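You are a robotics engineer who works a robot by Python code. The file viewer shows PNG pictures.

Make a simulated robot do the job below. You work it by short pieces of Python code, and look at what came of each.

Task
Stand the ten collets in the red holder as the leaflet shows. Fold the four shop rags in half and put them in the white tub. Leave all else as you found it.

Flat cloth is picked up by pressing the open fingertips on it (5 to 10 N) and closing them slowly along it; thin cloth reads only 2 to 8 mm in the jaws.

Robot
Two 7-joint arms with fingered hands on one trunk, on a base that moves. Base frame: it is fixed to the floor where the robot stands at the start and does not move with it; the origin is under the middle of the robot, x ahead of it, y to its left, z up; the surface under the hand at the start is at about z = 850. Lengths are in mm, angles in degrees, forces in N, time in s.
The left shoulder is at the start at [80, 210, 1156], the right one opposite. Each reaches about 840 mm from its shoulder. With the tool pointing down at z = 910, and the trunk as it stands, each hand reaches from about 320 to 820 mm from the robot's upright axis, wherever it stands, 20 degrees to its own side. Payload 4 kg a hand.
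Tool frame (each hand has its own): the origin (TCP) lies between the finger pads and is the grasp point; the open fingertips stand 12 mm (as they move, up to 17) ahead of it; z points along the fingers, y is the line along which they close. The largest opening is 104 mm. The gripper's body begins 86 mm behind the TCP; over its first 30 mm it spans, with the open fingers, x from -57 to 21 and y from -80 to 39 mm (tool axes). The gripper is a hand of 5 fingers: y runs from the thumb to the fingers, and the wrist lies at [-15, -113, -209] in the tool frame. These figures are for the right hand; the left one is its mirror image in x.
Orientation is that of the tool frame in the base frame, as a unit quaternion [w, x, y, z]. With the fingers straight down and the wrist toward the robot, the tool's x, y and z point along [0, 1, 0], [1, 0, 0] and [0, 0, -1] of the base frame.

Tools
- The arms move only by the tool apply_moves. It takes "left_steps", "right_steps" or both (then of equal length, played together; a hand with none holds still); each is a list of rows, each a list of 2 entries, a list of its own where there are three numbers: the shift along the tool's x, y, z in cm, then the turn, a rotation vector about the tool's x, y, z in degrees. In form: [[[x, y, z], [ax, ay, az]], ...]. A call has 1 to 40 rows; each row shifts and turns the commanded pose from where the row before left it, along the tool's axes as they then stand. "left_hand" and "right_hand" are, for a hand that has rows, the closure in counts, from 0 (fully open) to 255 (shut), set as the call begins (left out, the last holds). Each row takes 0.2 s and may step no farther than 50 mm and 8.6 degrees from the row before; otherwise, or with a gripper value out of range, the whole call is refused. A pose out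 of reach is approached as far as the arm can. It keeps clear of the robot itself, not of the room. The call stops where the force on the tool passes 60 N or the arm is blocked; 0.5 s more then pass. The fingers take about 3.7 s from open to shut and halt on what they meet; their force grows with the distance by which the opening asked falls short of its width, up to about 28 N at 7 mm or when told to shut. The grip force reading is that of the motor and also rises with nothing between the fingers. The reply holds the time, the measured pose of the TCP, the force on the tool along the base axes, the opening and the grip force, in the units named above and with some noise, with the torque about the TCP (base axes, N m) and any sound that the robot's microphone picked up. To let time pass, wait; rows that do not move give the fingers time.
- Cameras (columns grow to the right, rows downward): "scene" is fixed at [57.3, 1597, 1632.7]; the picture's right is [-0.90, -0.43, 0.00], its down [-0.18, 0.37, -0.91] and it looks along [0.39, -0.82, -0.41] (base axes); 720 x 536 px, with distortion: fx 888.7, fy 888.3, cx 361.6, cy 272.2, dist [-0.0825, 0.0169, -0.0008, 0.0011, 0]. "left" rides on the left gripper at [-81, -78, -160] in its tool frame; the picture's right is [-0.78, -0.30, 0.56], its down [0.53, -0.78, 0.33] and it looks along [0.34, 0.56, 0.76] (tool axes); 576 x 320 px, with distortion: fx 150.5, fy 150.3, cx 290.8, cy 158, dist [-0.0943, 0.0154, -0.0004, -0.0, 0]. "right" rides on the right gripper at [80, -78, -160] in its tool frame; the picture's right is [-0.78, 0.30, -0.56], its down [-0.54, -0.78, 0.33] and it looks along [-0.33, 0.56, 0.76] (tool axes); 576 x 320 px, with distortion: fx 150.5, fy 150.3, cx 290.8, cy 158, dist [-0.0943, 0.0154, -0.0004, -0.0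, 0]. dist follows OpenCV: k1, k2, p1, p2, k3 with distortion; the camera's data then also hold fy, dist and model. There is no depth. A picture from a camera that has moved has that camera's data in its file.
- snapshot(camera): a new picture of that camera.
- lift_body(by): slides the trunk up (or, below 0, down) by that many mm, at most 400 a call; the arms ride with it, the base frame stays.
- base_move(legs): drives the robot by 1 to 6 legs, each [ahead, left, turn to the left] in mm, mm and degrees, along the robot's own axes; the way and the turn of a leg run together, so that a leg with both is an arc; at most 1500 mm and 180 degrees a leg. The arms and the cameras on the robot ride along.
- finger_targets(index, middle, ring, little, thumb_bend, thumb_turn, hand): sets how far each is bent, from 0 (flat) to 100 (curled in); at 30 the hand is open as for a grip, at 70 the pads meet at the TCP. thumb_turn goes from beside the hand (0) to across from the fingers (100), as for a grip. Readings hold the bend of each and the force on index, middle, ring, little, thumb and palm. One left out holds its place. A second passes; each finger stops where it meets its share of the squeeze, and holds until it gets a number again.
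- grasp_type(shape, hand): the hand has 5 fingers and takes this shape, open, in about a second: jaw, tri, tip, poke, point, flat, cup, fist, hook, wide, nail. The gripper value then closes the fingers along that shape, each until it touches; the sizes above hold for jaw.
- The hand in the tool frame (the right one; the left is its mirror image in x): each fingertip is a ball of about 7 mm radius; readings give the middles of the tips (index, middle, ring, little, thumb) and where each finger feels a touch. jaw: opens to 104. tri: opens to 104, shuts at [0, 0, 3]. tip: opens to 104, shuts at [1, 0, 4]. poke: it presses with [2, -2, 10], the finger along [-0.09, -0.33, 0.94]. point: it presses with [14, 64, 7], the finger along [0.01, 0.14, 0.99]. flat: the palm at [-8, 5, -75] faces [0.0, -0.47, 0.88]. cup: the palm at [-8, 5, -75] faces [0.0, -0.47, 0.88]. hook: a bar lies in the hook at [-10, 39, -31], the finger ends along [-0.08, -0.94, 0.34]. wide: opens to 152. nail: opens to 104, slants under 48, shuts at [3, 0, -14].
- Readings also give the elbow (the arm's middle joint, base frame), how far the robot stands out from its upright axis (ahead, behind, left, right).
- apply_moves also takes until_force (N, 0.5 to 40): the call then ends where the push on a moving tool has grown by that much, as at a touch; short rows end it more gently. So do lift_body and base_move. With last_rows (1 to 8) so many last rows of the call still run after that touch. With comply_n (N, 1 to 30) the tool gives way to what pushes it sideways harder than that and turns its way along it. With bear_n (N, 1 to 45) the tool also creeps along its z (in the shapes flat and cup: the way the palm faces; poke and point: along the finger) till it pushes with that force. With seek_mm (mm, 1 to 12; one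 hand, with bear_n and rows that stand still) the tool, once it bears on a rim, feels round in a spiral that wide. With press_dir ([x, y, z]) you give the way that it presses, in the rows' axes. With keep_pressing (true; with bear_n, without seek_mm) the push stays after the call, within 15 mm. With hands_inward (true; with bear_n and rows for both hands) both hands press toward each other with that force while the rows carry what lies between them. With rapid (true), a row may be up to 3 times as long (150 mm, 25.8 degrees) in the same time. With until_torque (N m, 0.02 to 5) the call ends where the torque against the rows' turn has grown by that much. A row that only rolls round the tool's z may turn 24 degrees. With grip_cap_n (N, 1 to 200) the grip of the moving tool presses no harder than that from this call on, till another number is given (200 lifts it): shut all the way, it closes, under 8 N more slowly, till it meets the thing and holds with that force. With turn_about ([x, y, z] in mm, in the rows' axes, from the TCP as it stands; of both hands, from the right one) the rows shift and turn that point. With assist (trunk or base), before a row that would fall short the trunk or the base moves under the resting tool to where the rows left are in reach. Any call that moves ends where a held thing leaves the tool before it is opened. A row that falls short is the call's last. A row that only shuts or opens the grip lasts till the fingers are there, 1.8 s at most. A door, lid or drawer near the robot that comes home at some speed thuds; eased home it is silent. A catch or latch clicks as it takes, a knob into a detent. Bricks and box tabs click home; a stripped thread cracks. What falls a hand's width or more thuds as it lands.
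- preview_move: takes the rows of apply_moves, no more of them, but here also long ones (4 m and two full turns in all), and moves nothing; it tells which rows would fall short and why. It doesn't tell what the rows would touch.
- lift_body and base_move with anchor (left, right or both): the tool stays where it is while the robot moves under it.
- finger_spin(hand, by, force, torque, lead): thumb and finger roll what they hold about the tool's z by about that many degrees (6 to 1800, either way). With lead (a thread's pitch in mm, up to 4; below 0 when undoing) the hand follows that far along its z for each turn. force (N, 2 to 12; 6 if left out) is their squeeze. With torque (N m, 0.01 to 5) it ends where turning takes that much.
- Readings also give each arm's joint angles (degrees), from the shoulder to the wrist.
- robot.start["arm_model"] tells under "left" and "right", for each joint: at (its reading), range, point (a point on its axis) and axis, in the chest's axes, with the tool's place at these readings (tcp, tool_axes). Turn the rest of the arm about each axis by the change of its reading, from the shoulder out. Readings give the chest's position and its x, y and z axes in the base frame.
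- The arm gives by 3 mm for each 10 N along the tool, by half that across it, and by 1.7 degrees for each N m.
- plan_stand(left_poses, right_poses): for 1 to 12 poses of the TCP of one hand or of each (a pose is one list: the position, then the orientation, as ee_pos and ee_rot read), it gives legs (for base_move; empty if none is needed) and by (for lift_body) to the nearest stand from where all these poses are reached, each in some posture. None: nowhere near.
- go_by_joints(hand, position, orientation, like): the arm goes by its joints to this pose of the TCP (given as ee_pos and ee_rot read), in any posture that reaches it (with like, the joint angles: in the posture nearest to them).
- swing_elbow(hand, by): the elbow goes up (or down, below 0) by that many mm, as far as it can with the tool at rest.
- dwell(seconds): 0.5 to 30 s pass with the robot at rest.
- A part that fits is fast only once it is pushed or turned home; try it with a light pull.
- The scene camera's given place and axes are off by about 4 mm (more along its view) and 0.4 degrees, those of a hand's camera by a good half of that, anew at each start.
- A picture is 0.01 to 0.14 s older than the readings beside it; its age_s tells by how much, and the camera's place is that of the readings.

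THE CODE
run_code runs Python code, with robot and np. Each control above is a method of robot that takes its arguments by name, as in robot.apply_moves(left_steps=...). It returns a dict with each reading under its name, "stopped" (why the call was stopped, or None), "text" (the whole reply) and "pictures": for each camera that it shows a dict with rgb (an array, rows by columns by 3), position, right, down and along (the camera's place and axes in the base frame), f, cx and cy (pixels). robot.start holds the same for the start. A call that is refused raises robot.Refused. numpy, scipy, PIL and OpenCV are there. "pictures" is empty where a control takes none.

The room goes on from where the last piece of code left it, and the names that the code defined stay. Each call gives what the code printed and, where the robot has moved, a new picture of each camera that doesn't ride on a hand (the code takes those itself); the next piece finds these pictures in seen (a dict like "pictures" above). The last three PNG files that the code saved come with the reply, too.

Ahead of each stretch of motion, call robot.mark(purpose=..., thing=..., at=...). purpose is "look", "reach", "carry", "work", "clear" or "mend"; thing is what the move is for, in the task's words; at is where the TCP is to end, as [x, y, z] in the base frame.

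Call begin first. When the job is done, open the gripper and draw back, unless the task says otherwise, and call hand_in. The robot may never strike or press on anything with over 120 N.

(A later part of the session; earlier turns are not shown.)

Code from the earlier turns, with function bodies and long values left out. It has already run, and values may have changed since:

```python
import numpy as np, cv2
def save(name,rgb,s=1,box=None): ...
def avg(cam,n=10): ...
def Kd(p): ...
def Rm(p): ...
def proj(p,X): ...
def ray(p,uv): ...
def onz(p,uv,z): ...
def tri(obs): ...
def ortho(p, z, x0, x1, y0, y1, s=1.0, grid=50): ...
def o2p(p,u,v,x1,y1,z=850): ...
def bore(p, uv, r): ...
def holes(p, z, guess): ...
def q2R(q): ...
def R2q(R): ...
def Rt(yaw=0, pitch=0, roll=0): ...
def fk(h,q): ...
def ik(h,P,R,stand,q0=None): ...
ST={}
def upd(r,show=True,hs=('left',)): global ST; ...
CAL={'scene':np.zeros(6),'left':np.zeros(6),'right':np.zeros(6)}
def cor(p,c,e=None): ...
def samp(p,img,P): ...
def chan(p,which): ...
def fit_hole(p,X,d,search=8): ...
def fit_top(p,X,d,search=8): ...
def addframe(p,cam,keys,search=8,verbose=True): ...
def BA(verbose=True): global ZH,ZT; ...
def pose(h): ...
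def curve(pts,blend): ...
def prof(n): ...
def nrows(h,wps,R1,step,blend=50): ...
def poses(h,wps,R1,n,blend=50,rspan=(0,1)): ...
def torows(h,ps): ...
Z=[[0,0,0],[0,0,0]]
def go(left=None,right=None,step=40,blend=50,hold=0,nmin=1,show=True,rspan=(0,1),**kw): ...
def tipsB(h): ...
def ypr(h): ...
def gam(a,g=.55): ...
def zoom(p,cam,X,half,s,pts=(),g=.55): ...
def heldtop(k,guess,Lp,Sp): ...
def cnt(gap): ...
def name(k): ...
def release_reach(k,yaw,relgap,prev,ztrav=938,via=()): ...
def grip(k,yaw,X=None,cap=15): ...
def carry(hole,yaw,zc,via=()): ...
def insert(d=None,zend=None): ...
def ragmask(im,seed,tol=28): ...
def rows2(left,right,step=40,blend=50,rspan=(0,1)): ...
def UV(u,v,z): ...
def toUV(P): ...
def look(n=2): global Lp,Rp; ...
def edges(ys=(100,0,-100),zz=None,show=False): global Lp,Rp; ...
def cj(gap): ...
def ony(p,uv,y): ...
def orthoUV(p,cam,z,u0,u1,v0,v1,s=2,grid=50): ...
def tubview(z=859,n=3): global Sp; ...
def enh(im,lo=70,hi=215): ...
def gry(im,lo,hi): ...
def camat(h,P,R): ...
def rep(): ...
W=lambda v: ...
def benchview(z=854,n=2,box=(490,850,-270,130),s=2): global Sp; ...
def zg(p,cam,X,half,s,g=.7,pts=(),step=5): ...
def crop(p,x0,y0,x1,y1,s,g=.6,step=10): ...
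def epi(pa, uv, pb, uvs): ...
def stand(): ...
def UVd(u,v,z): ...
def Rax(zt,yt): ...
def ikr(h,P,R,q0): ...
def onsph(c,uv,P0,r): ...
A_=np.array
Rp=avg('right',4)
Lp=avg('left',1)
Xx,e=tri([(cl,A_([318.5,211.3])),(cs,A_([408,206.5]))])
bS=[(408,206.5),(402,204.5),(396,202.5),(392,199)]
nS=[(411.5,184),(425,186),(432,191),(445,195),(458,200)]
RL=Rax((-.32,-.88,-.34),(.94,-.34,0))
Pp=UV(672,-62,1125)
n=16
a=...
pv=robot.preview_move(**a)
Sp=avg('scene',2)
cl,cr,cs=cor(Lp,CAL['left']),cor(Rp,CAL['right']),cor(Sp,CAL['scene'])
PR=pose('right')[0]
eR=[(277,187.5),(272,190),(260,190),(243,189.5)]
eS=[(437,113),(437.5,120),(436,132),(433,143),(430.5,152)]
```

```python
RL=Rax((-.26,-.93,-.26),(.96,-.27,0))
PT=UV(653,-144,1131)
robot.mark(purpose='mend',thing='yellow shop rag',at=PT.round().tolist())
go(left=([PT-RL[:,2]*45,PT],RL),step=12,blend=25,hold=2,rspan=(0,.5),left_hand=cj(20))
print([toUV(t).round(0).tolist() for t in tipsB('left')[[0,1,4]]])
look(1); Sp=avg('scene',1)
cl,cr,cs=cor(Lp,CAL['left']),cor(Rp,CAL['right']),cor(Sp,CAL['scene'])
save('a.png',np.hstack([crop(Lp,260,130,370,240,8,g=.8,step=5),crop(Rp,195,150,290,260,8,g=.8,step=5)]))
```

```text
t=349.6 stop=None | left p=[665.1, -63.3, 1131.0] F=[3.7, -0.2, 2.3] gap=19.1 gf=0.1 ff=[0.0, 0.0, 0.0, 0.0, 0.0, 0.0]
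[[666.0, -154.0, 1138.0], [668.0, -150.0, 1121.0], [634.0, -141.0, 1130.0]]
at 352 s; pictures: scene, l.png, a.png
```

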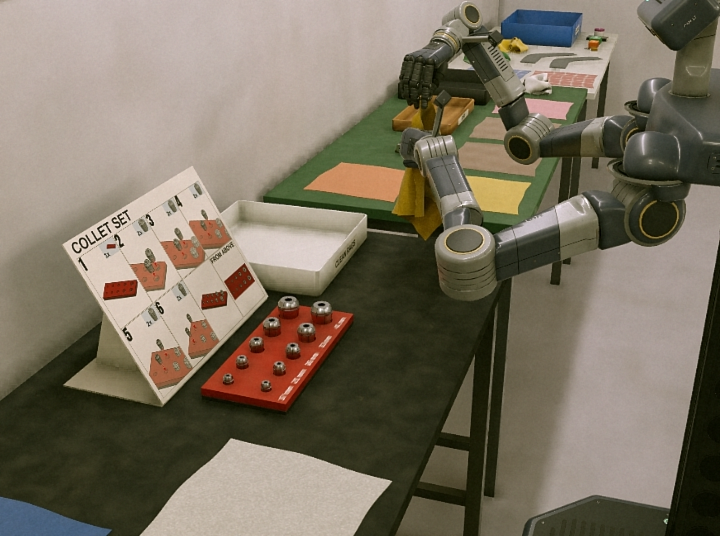

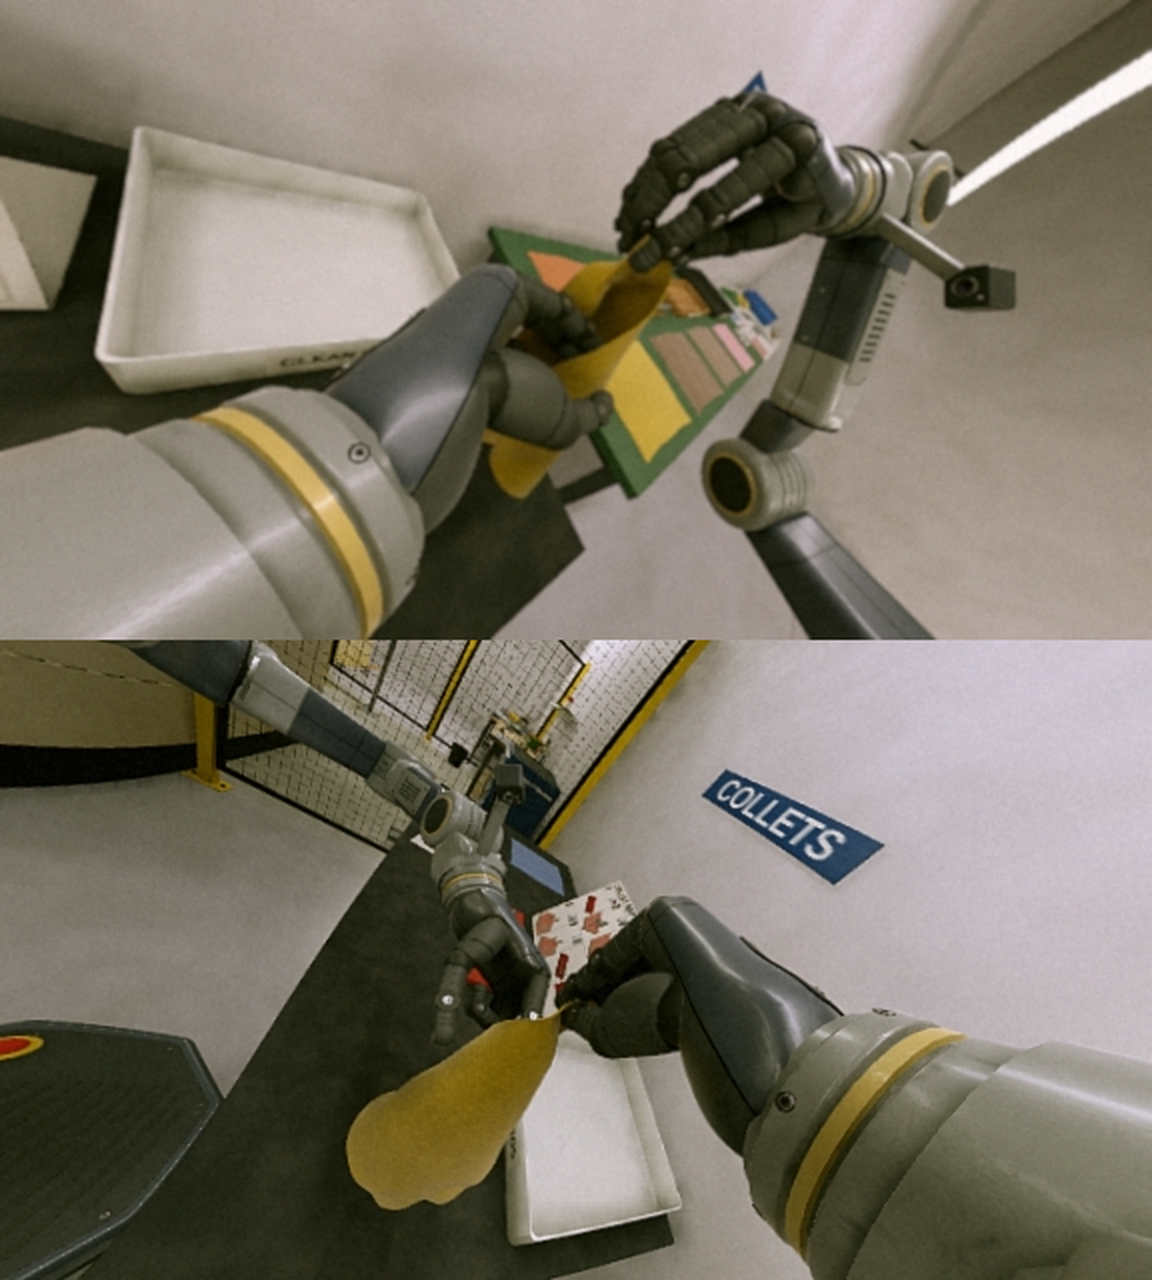

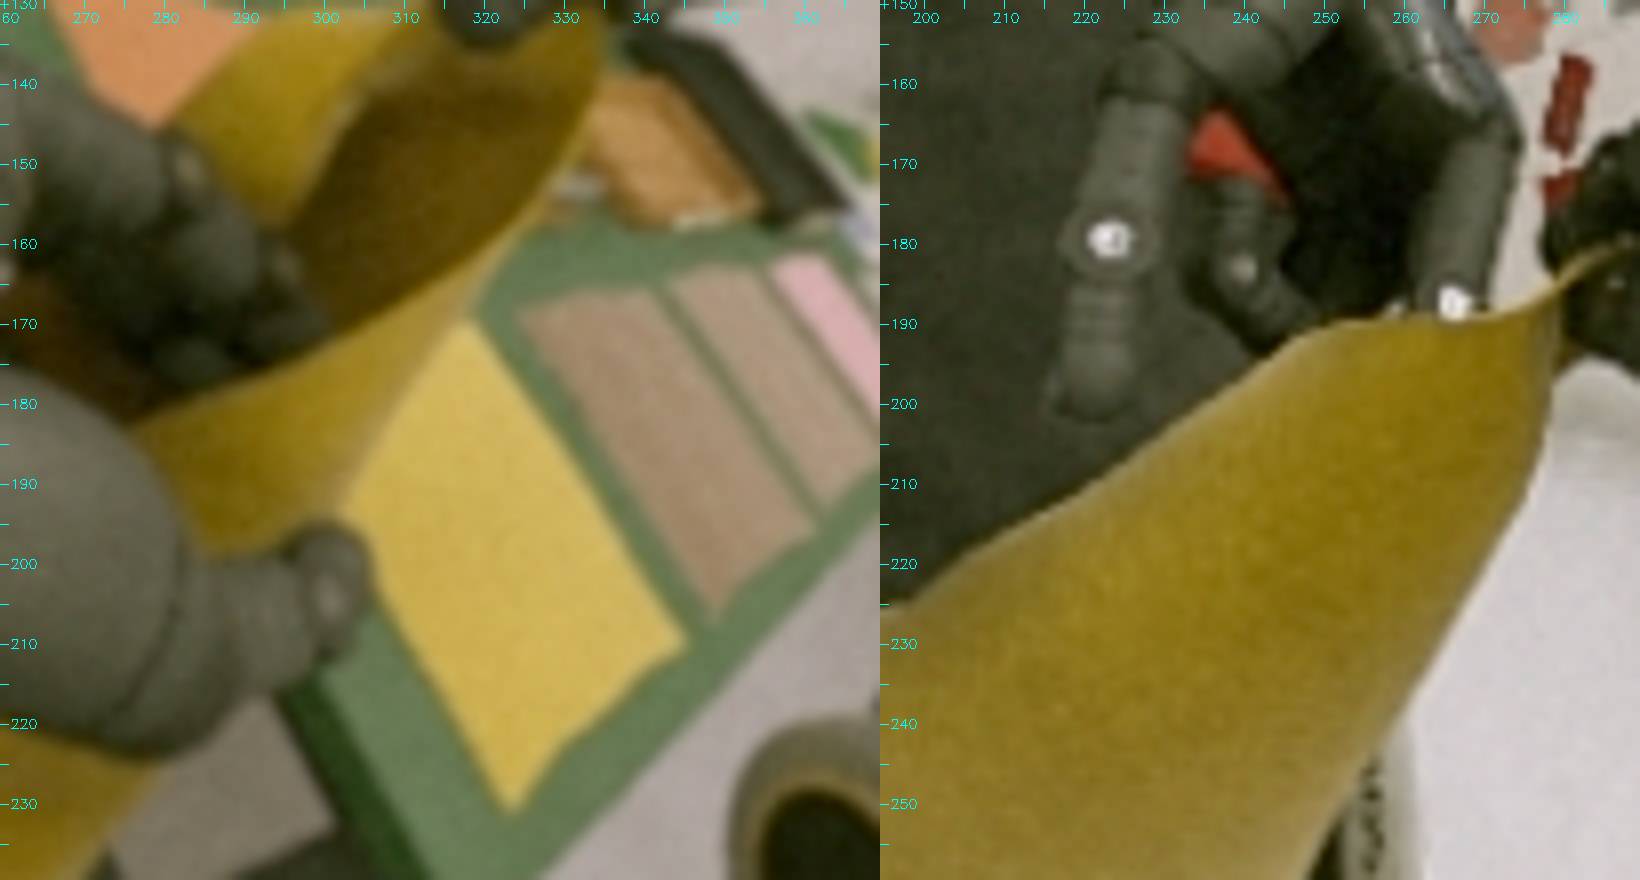

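```python
Pl,Rl=pose('left')
eR=[(277,187.5),(272,189),(260,189),(251,190),(245,193),(235,200)]
for w in((325,157),(318,163),(308,168),(300,172),(290,176),(278,181)):
    r=epi(cl,w,cr,eR); print(w,r,(Rl.T@(UV(*r[1])-Pl)).round())
# ray of the edge over the middle finger, in tool axes
for w in((298,173),(286,177.5)):
    d=ray(cl,A_(w,float))[0]
    print(w,[(Rl.T@(cl['position']+t*d-Pl)).round().tolist() for t in(180,190,200,210)])
print(ST['left_fingertips'])
```

```text
(325, 157) (np.float64(0.0), array([ 660., -155., 1183.]), array([258., 189.])) [-52.  10.  -5.]
(318, 163) (np.float64(0.0), array([ 659., -151., 1173.]), array([253., 190.])) [-42.   8.  -6.]
(308, 168) (np.float64(0.0), array([ 660., -144., 1162.]), array([250., 191.])) [-29.   7. -10.]
(300, 172) (np.float64(0.0), array([ 662., -140., 1153.]), array([248., 192.])) [-20.   8. -12.]
(290, 176) (np.float64(0.0), array([ 664., -134., 1141.]), array([246., 193.])) [ -6.   8. -15.]
(278, 181) (np.float64(0.0), array([ 667., -127., 1126.]), array([243., 194.])) [ 10.   9. -18.]
(298, 173) [[-17.0, 8.0, -12.0], [-13.0, 12.0, -4.0], [-10.0, 17.0, 4.0], [-6.0, 21.0, 12.0]]
(286, 177.5) [[-3.0, 7.0, -19.0], [1.0, 12.0, -11.0], [6.0, 17.0, -3.0], [10.0, 21.0, 5.0]]
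[[-8.5, 16.3, 4.2], [8.7, 16.8, 4.4], [25.1, -7.5, -55.6], [35.6, -8.6, -62.0], [0.4, -18.2, 2.8]]
at 352 s; pictures: none, as the robot has not moved
```

```python
upd(robot.apply_moves(left_steps=[Z],left_hand=255))
print(ST['left_fingertips'])
look(1)
save('a.png',np.hstack([crop(Lp,260,130,370,240,8,g=.8,step=5),crop(Rp,195,150,290,260,8,g=.8,step=5)]))
```

```text
t=353.5 stop=None | left p=[665.2, -63.0, 1131.2] F=[3.5, 0.1, 2.4] gap=0.0 gf=27.8 ff=[0.0, 0.0, 0.0, 0.0, 0.1, 0.0]
[[-9.4, 3.2, 4.5], [9.2, 1.1, 2.9], [25.0, -6.9, -60.7], [36.2, -7.5, -66.2], [-1.0, -3.4, 2.7]]
at 354 s; pictures: scene, l.png, a.png
```

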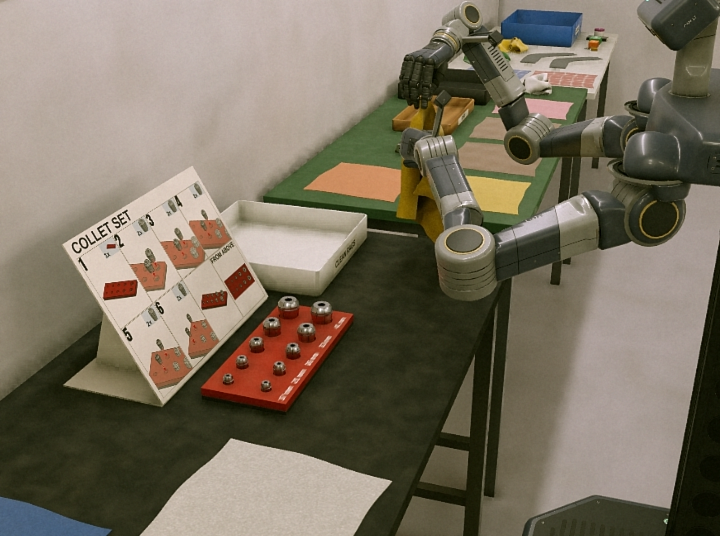

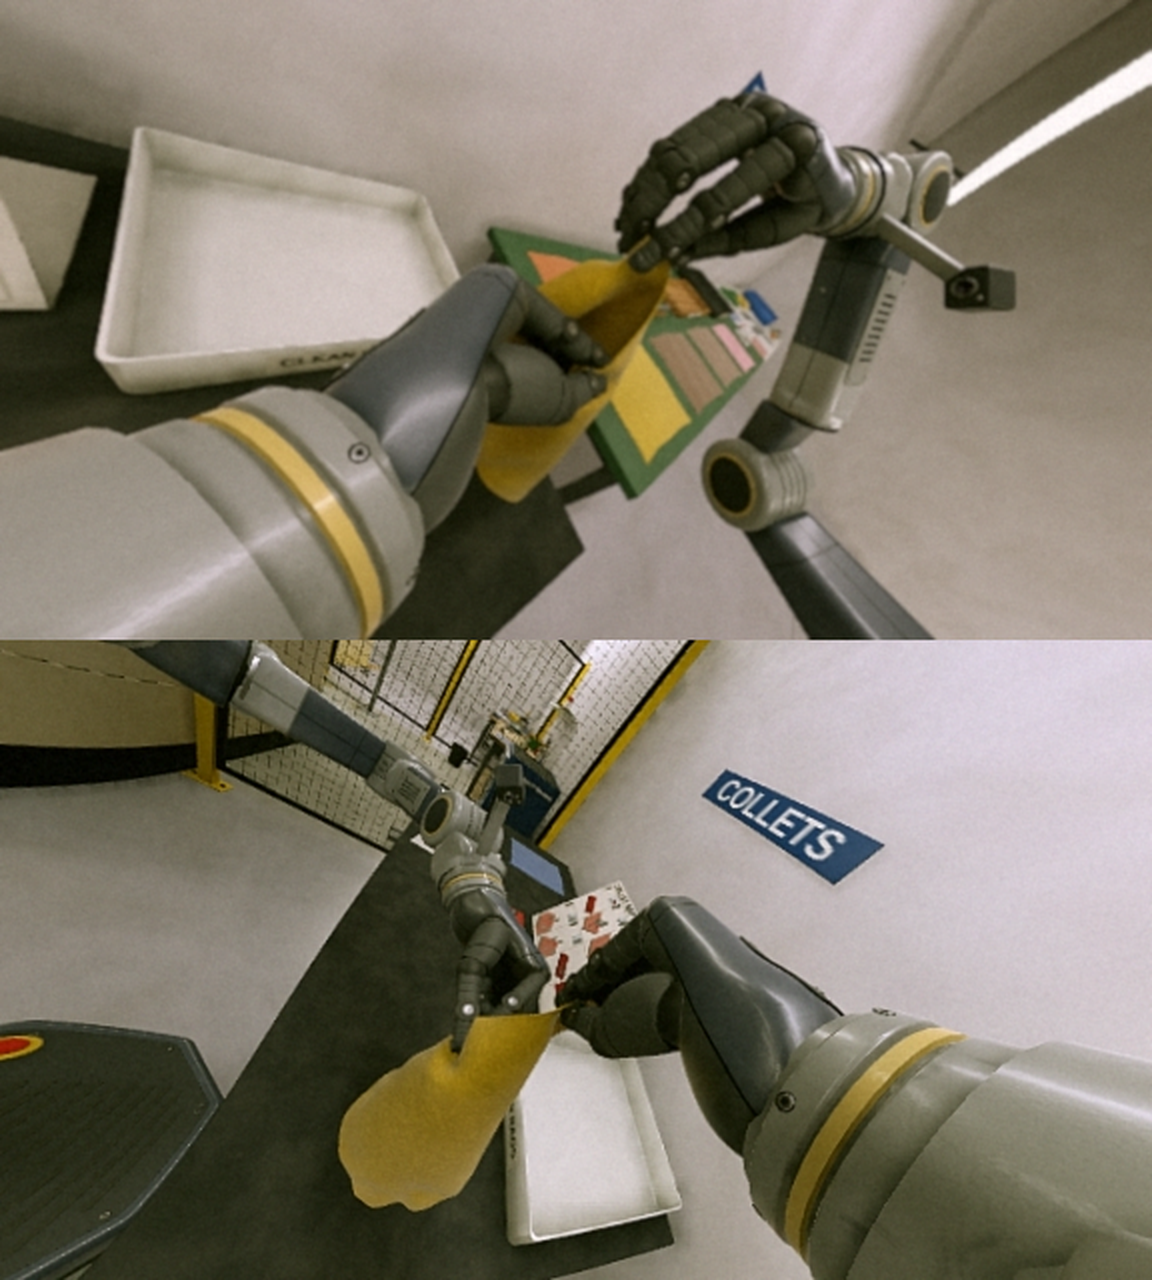

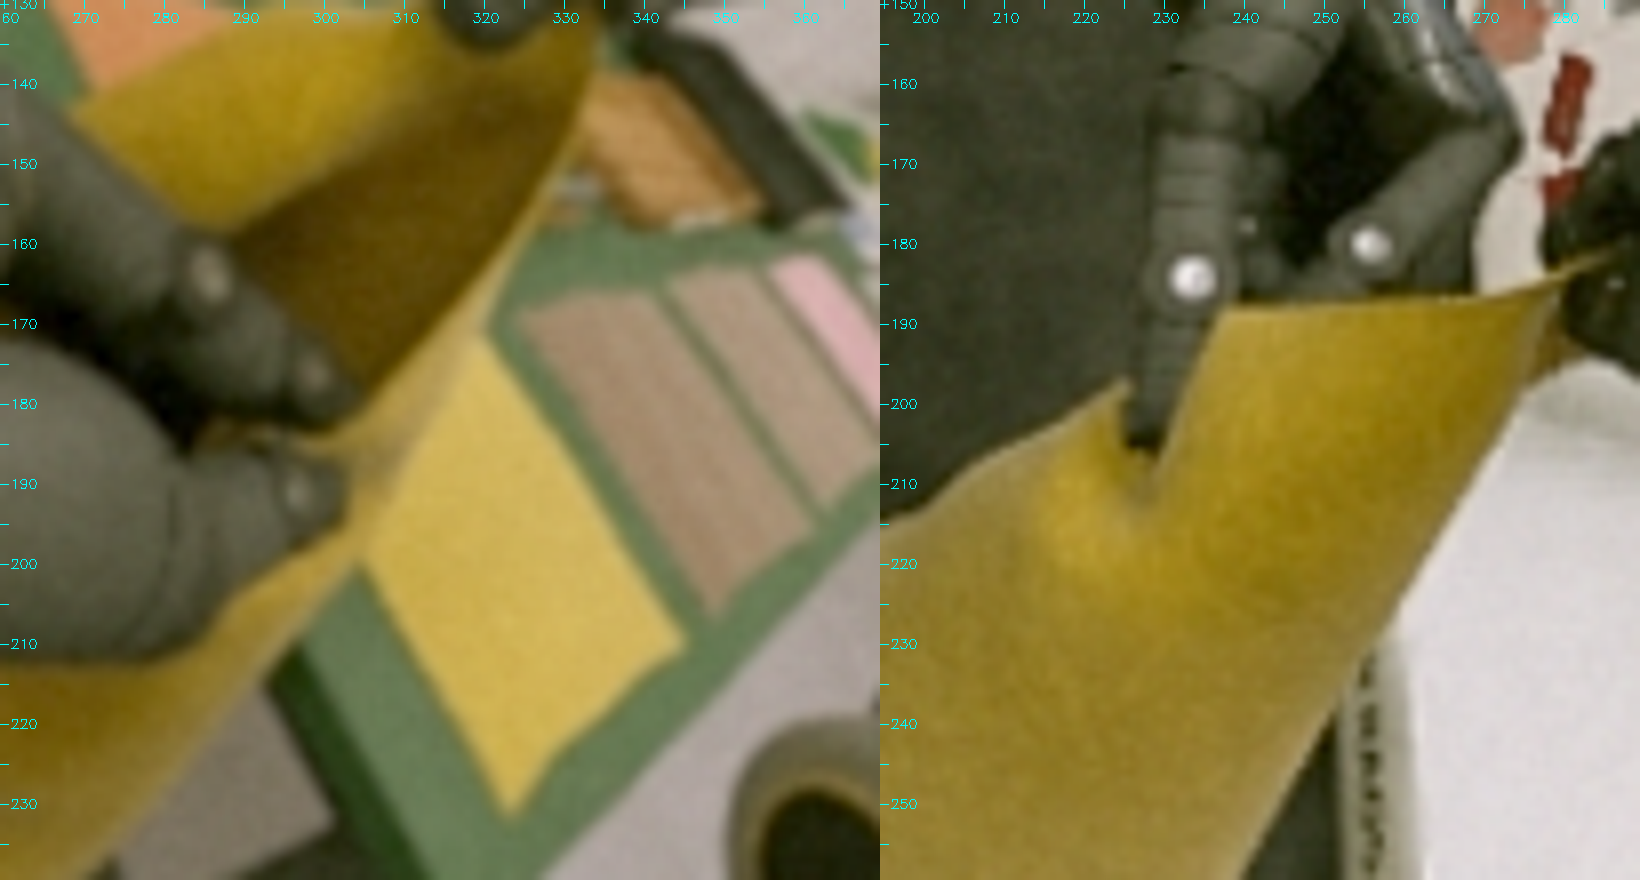

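```python
robot.mark(purpose='mend',thing='yellow shop rag',at=UV(668,-57,1090).round().tolist())
upd(robot.apply_moves(left_steps=[Z,Z],left_hand=255,grip_cap_n=2),hs=('left','right'))
print(ST['left_fingertips'])
RL=Rax((-.05,-.76,-.65),(1,-.05,0))
n=14
a={'left_steps':torows('left',poses('left',[UV(668,-57,1090)],RL,n)),'right_steps':torows('right',poses('right',[UV(690,-150,1205)],Rt(7+42,25,-15),n))}
pv=robot.preview_move(**a); print(pv['text'][:60])
if 'every row' in pv['text'] and ST['left_finger_force']<8:
    upd(robot.apply_moves(**a,until_force=10),hs=('left','right'))
    print(ST['left_fingertips'],np.linalg.norm(pose('left')[0]-pose('right')[0]))
look(1)
save('a.png',np.hstack([crop(Lp,250,110,400,260,6,g=.8),crop(Rp,140,140,290,290,6,g=.8)]))
```

```text
t=355.5 stop=None | left p=[665.3, -63.1, 1131.1] F=[3.5, 0.1, 2.4] gap=0.0 gf=4.3 ff=[0.0, 0.1, 0.0, 0.1, 0.0, 0.0] | right p=[703.1, -64.9, 1204.9] F=[-0.2, 0.1, -0.2] gap=0.0 gf=28.2 ff=[0.0, 0.0, 0.0, 0.0, 0.1, 0.0]
[[-9.4, 3.2, 4.5], [9.2, 1.1, 2.9], [25.1, -4.4, -65.8], [36.4, -6.2, -71.4], [-1.0, -3.4, 2.7]]
every row is in reach
left fingertips at the last pose, as n
t=359.2 stop=stopped in row 10 (left hand): the force on the tool changed by as much as was asked; the commanded pose now lies on the row's line, as far along as the tool got | left p=[669.4, -10.3, 1109.7] F=[2.6, -1.4, 6.5] gap=0.0 gf=1.8 ff=[0.0, 0.0, 0.0, 0.0, 0.0, 0.0] | right p=[703.0, -63.0, 1201.3] F=[-0.3, 1.4, -2.6] gap=0.0 gf=28.1 ff=[0.0, 0.0, 0.1, 0.1, 0.1, 0.0]
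[[-10.6, 6.0, 5.4], [7.7, 3.2, 4.0], [25.0, -6.4, -58.7], [36.9, -6.1, -66.3], [-3.9, -7.4, 4.3]] 110.8909825008327
at 360 s; pictures: scene, l.png, a.png
```

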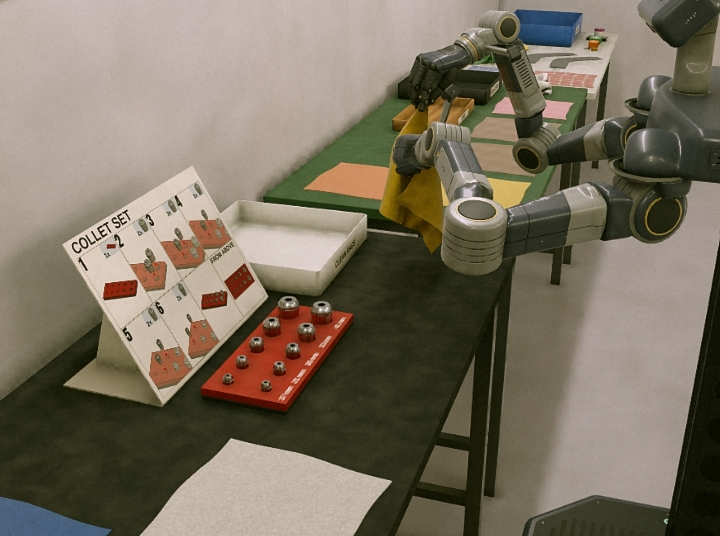

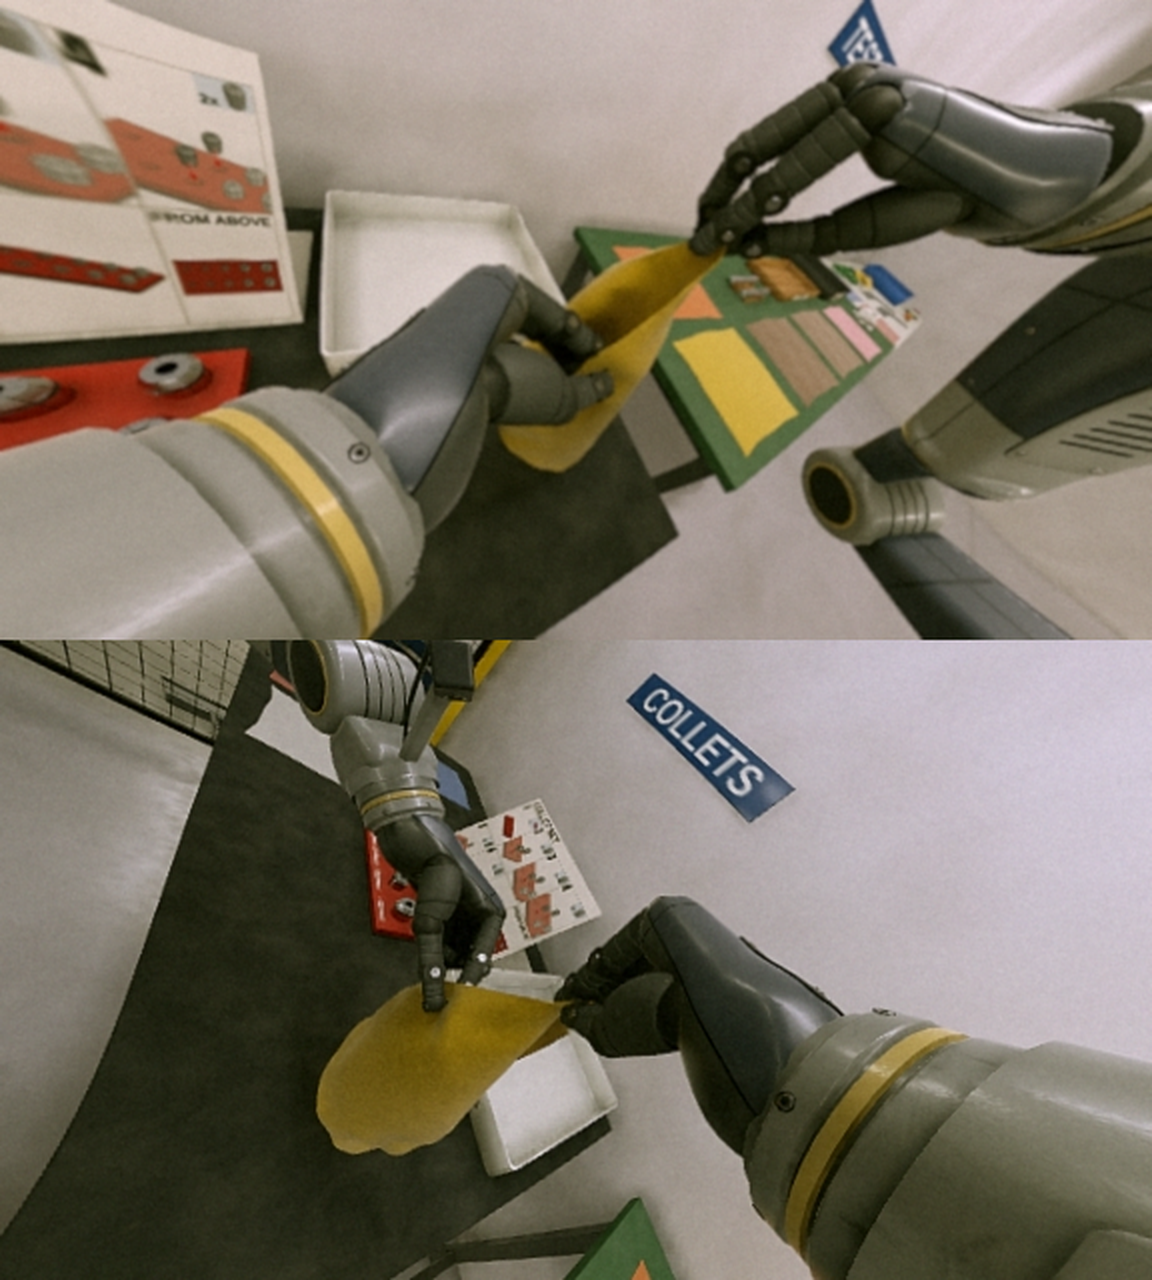

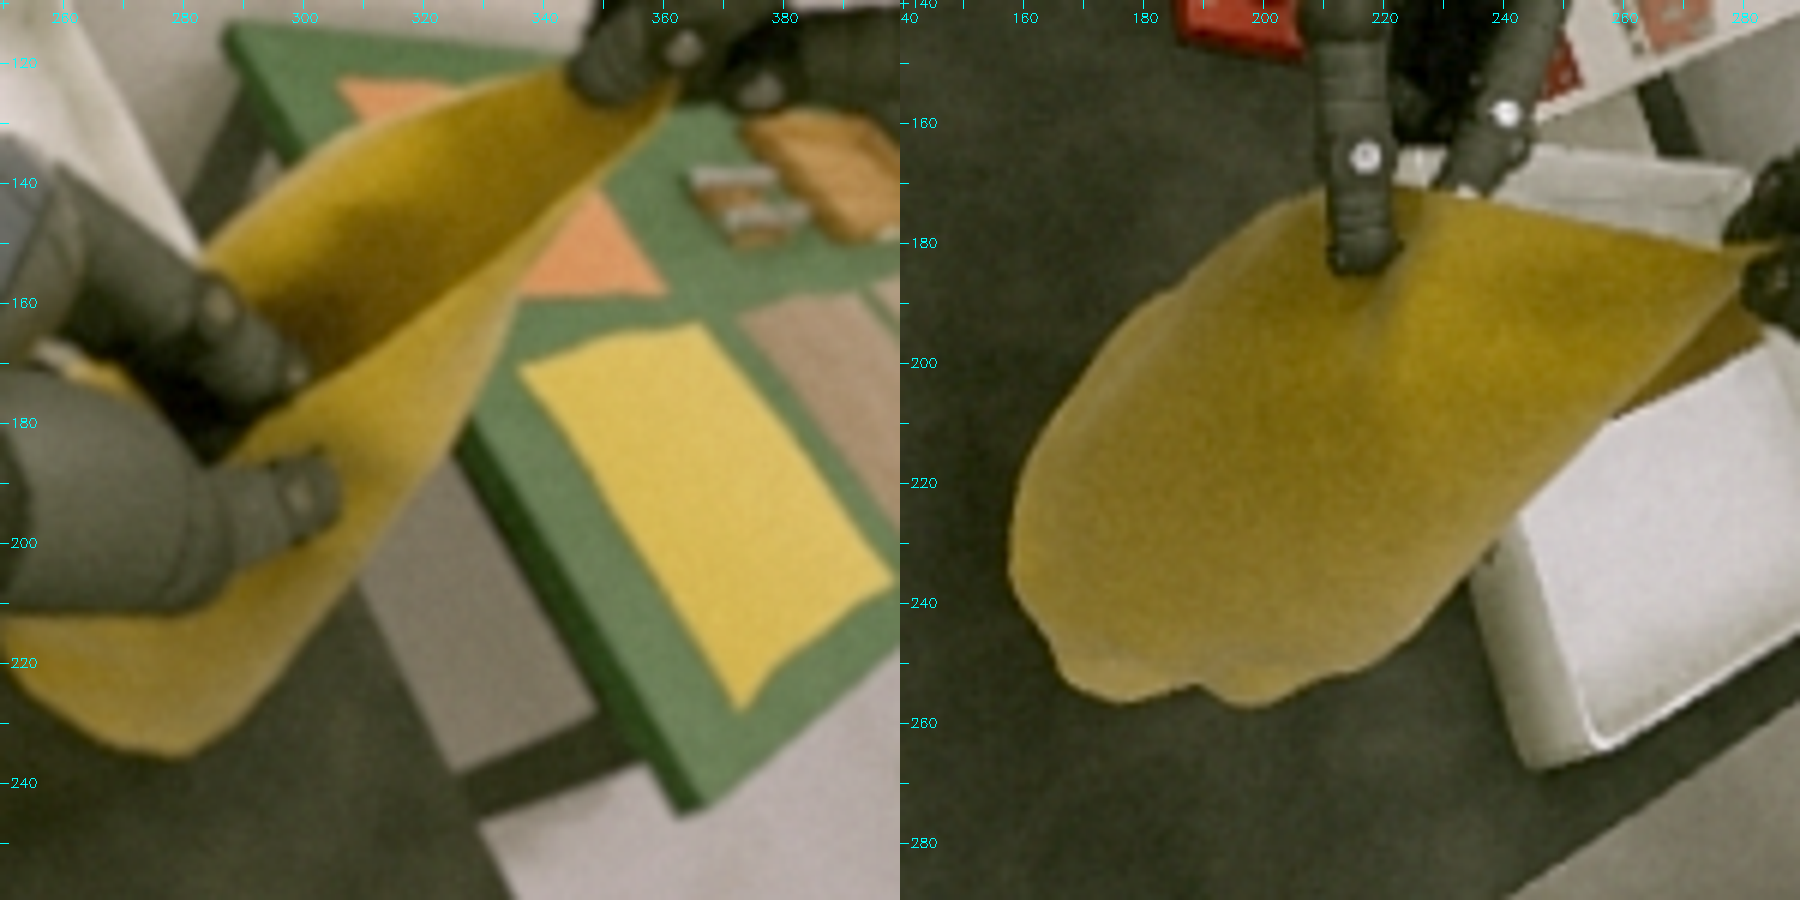

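```python
robot.mark(purpose='mend',thing='yellow shop rag',at=UV(680,-25,1090).round().tolist())
RL=Rax((.0,-.68,-.73),(1,0,0))
n=14
a={'left_steps':torows('left',poses('left',[UV(680,-25,1090)],RL,n)),'right_steps':torows('right',poses('right',[UV(690,-150,1200)],Rt(7+25,25,-20),n))}
pv=robot.preview_move(**a); print(pv['text'][:60])
if 'every row' in pv['text']:
    upd(robot.apply_moves(**a,until_force=10),hs=('left','right'))
    print(ST['left_fingertips'],np.linalg.norm(pose('left')[0]-pose('right')[0]))
look(1)
save('a.png',np.hstack([crop(Lp,250,90,420,260,5,g=.8),crop(Rp,120,110,290,280,5,g=.8)]))
```

```text
every row is in reach
left fingertips at the last pose, as n
t=364.1 stop=None | left p=[676.4, 56.6, 1090.4] F=[2.9, -4.3, 7.2] gap=0.0 gf=1.9 ff=[0.0, 0.0, 0.0, 0.0, 0.0, 0.0] | right p=[702.5, -62.7, 1199.5] F=[-0.5, 4.5, -3.6] gap=0.0 gf=27.6 ff=[0.1, 0.0, 0.0, 0.0, 0.0, 0.1]
[[-11.5, 4.8, 5.4], [7.7, 3.2, 4.0], [25.0, -6.4, -58.7], [36.9, -6.1, -66.3], [-2.0, -8.1, 4.2]] 163.75747311191628
at 365 s; pictures: scene, l.png, a.png
```

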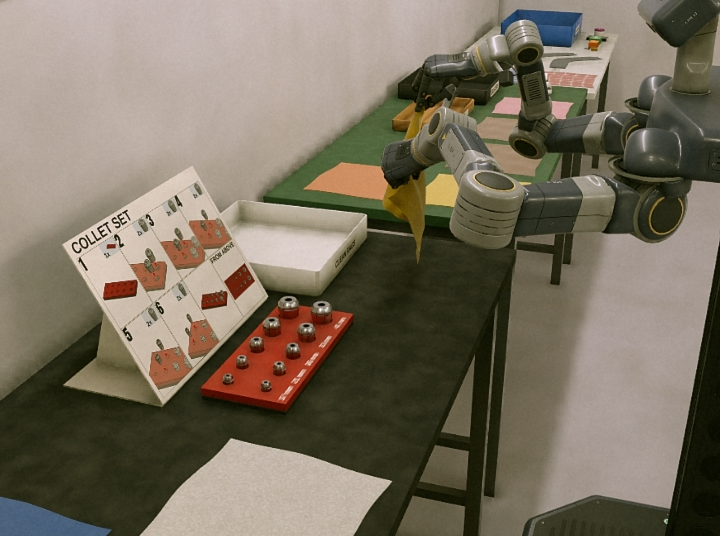

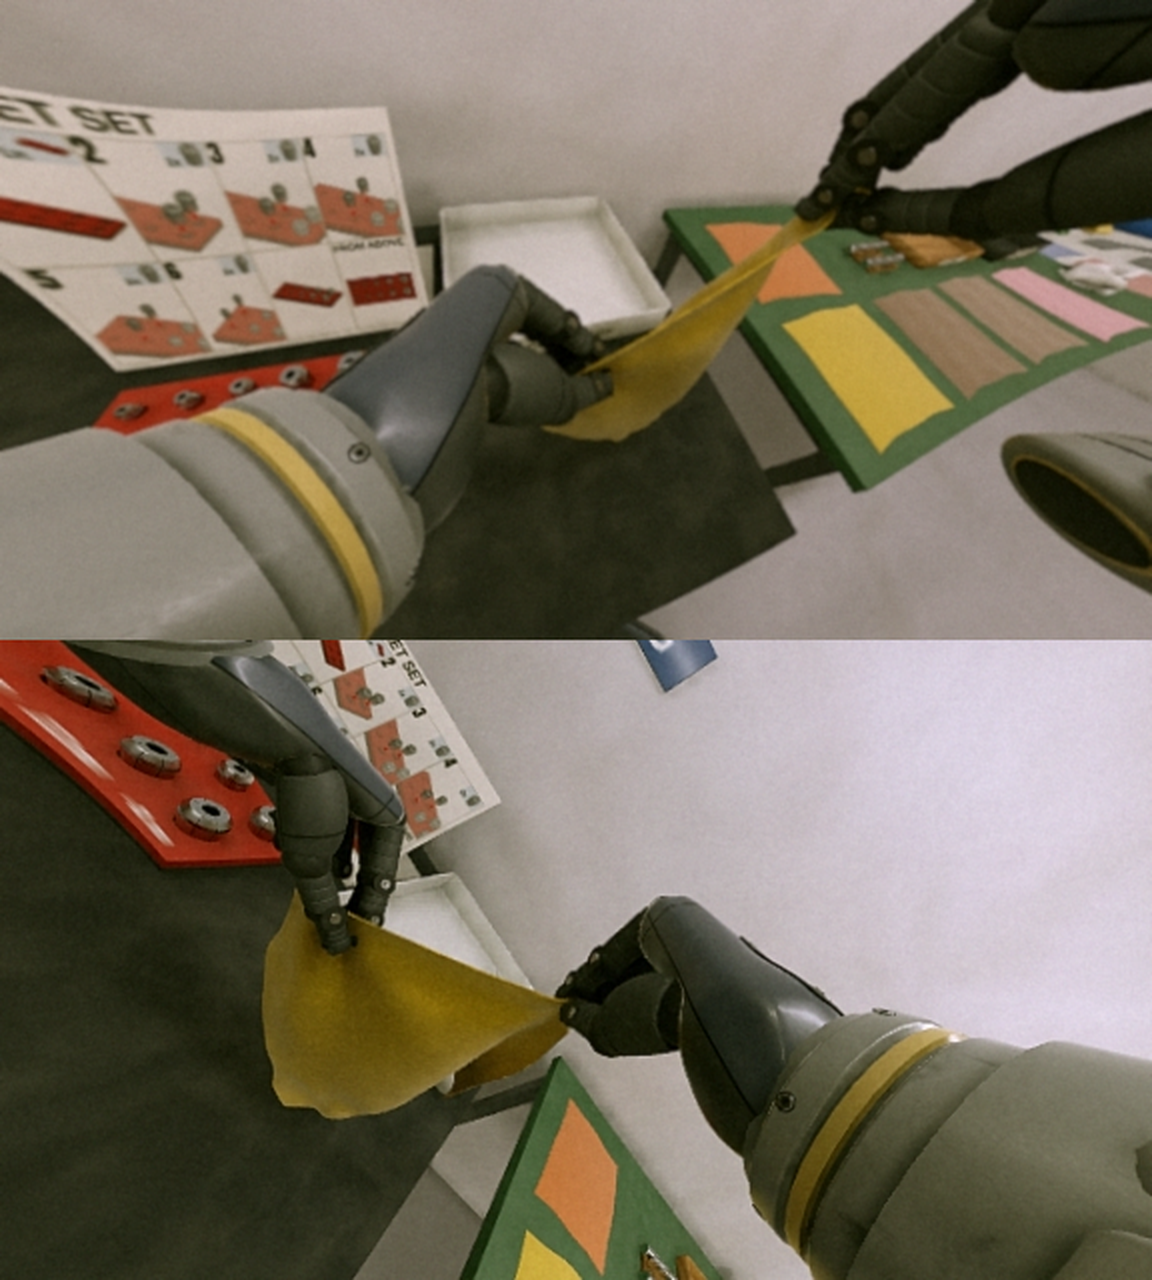

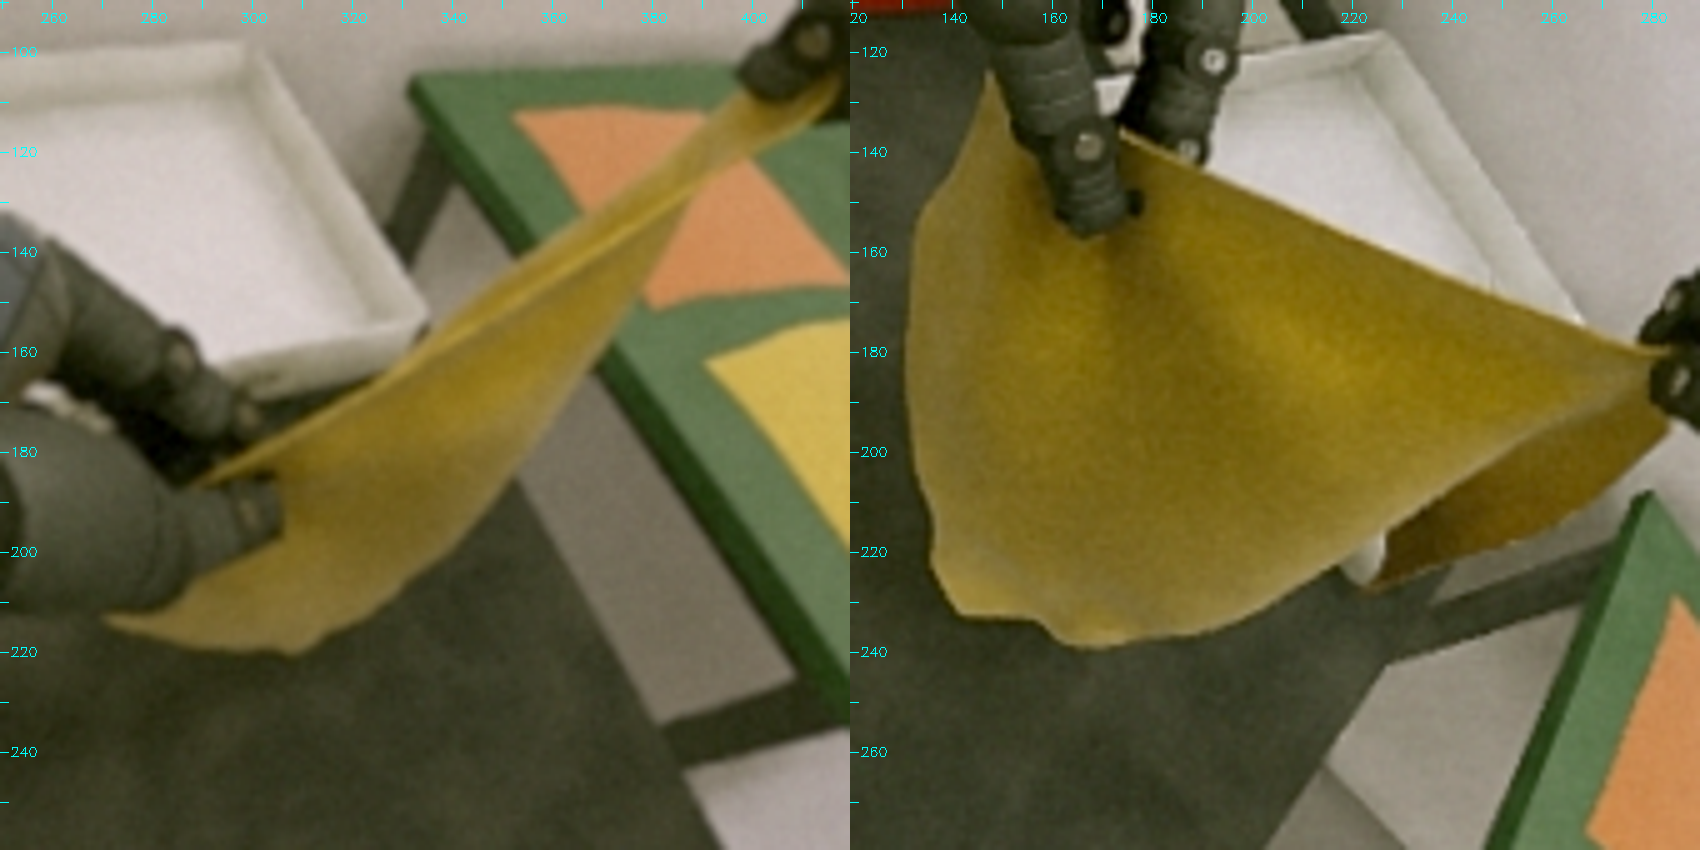

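```python
Lp=avg('left',3); Rp=avg('right',3); Sp=avg('scene',4)
cl,cr,cs=cor(Lp,CAL['left']),cor(Rp,CAL['right']),cor(Sp,CAL['scene']); Pl,Rl=pose('left'); PR,Rr=pose('right')
def onplane(c,uv,P0,nrm):
    d=ray(c,A_(uv,float))[0]; o=A_(c['position']); return o+d*((P0-o)@nrm)/(d@nrm)
for w in((147.5,123),(174,135),(200,147),(240,163),(275,178),(134,153)):
    print(w,[(Rl.T@(onplane(cr,w,Pl+Rl[:,1]*o_,Rl[:,1])-Pl)).round().tolist() for o_ in(-8,0,8,20)])
print((Rl.T@(PR-Pl)).round(),(Rl.T@(cr['position']-Pl)).round())
save('a.png',np.hstack([crop(Rp,125,105,205,185,10,g=.8,step=5),crop(Sp,370,140,450,220,10,g=.7,step=5)]))
```

```text
(147.5, 123) [[30.0, -8.0, -24.0], [41.0, 0.0, -20.0], [52.0, 8.0, -16.0], [68.0, 20.0, -10.0]]
(174, 135) [[-13.0, -8.0, -20.0], [-5.0, -0.0, -16.0], [4.0, 8.0, -12.0], [17.0, 20.0, -6.0]]
(200, 147) [[-52.0, -8.0, -16.0], [-45.0, 0.0, -11.0], [-39.0, 8.0, -7.0], [-29.0, 20.0, -1.0]]
(240, 163) [[-105.0, -8.0, -12.0], [-102.0, -0.0, -8.0], [-98.0, 8.0, -3.0], [-93.0, 20.0, 3.0]]
(275, 178) [[-149.0, -8.0, -8.0], [-148.0, -0.0, -3.0], [-146.0, 8.0, 1.0], [-145.0, 20.0, 8.0]]
(134, 153) [[62.0, -8.0, 29.0], [75.0, -0.0, 36.0], [88.0, 8.0, 42.0], [107.0, 20.0, 52.0]]
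[-163.   12.    5.] [-171. -155.  -93.]
at 367 s; pictures: a.png
```

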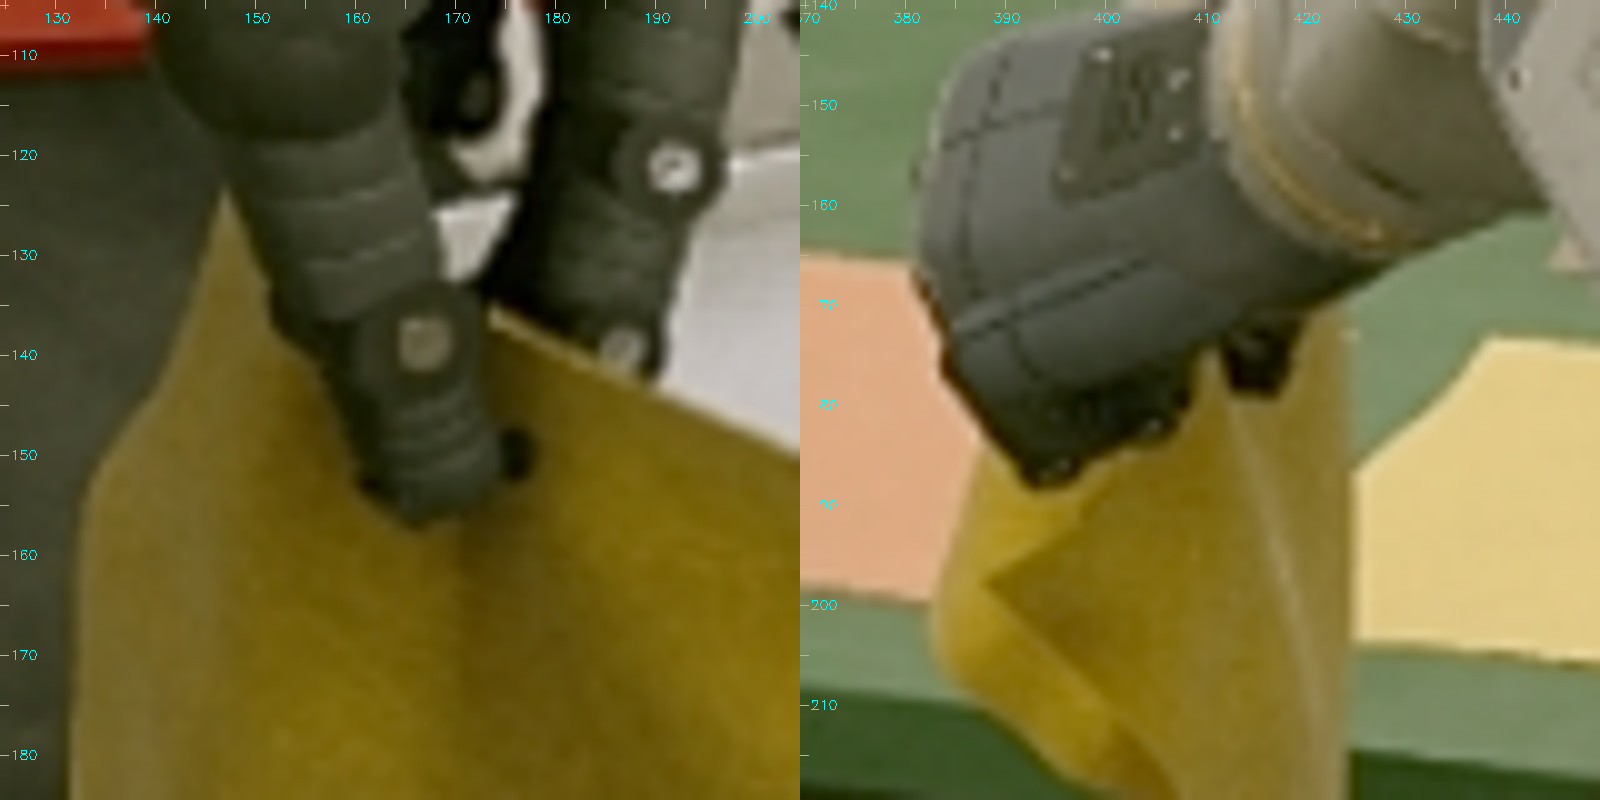

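```python
Xx,e=tri([(cr,A_([147.2,122.5])),(cs,A_([388,197.6]))]); print(toUV(Xx).round(),e,(Rl.T@(Xx-Pl)).round(),np.linalg.norm(Xx-Pl))
d=ray(cs,A_([388,197.6]))[0]; t0=(Pl-cs['position'])@d
for t in(-60,-45,-30,-15,0): 
    Q=cs['position']+d*(t0+t); print((Rl.T@(Q-Pl)).round(),np.linalg.norm(Q-Pl).round(),proj(cr,Q).round())
```

```text
[ 701.   30. 1057.] [array([ 3.9, -1.6]), array([2.2, 1.9])] [ 64.  23. -15.] 69.33823777725142
[ 73.  20. -40.] 85.0 [[144. 103.]]
[ 66.  24. -27.] 76.0 [[150. 112.]]
[ 60.  28. -14.] 68.0 [[156. 121.]]
[54. 32. -1.] 63.0 [[162. 130.]]
[47. 36. 12.] 61.0 [[168. 138.]]
at 367 s; pictures: none, as the robot has not moved
```

```python
dirv=(PR-Pl)/np.linalg.norm(PR-Pl); tgt=PR+dirv*44
robot.mark(purpose='mend',thing='yellow shop rag',at=tgt.round().tolist())
upd(robot.apply_moves(right_steps=torows('right',poses('right',[tgt],None,10)),until_force=12),hs=('left','right'))
print(ST['left_fingertips'],np.linalg.norm(pose('left')[0]-pose('right')[0]))
Lp=avg('left',2); Rp=avg('right',2); Sp=avg('scene',3)
cl,cr,cs=cor(Lp,CAL['left']),cor(Rp,CAL['right']),cor(Sp,CAL['scene']); Pl,Rl=pose('left'); PR,Rr=pose('right')
save('a.png',np.hstack([crop(Rp,115,105,195,185,10,g=.8,step=5),crop(Sp,370,140,450,220,10,g=.7,step=5)]))
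save('l.png',np.vstack([Lp['rgb'],Rp['rgb']]),2)
```

```text
t=369.1 stop=None | left p=[676.4, 55.8, 1091.7] F=[2.5, -5.5, 9.0] gap=0.0 gf=1.7 ff=[0.0, 0.1, 0.1, 0.0, 0.0, 0.1] | right p=[709.2, -94.1, 1227.9] F=[-1.0, 6.4, -6.2] gap=0.0 gf=28.3 ff=[0.1, 0.0, 0.0, 0.1, 0.0, 0.0]
[[-11.3, 6.0, 5.4], [7.7, 3.2, 4.0], [25.0, -6.4, -58.7], [36.9, -6.1, -66.3], [-3.9, -8.0, 4.0]] 205.17380437083094
at 370 s; pictures: scene, a.png, l.png
```

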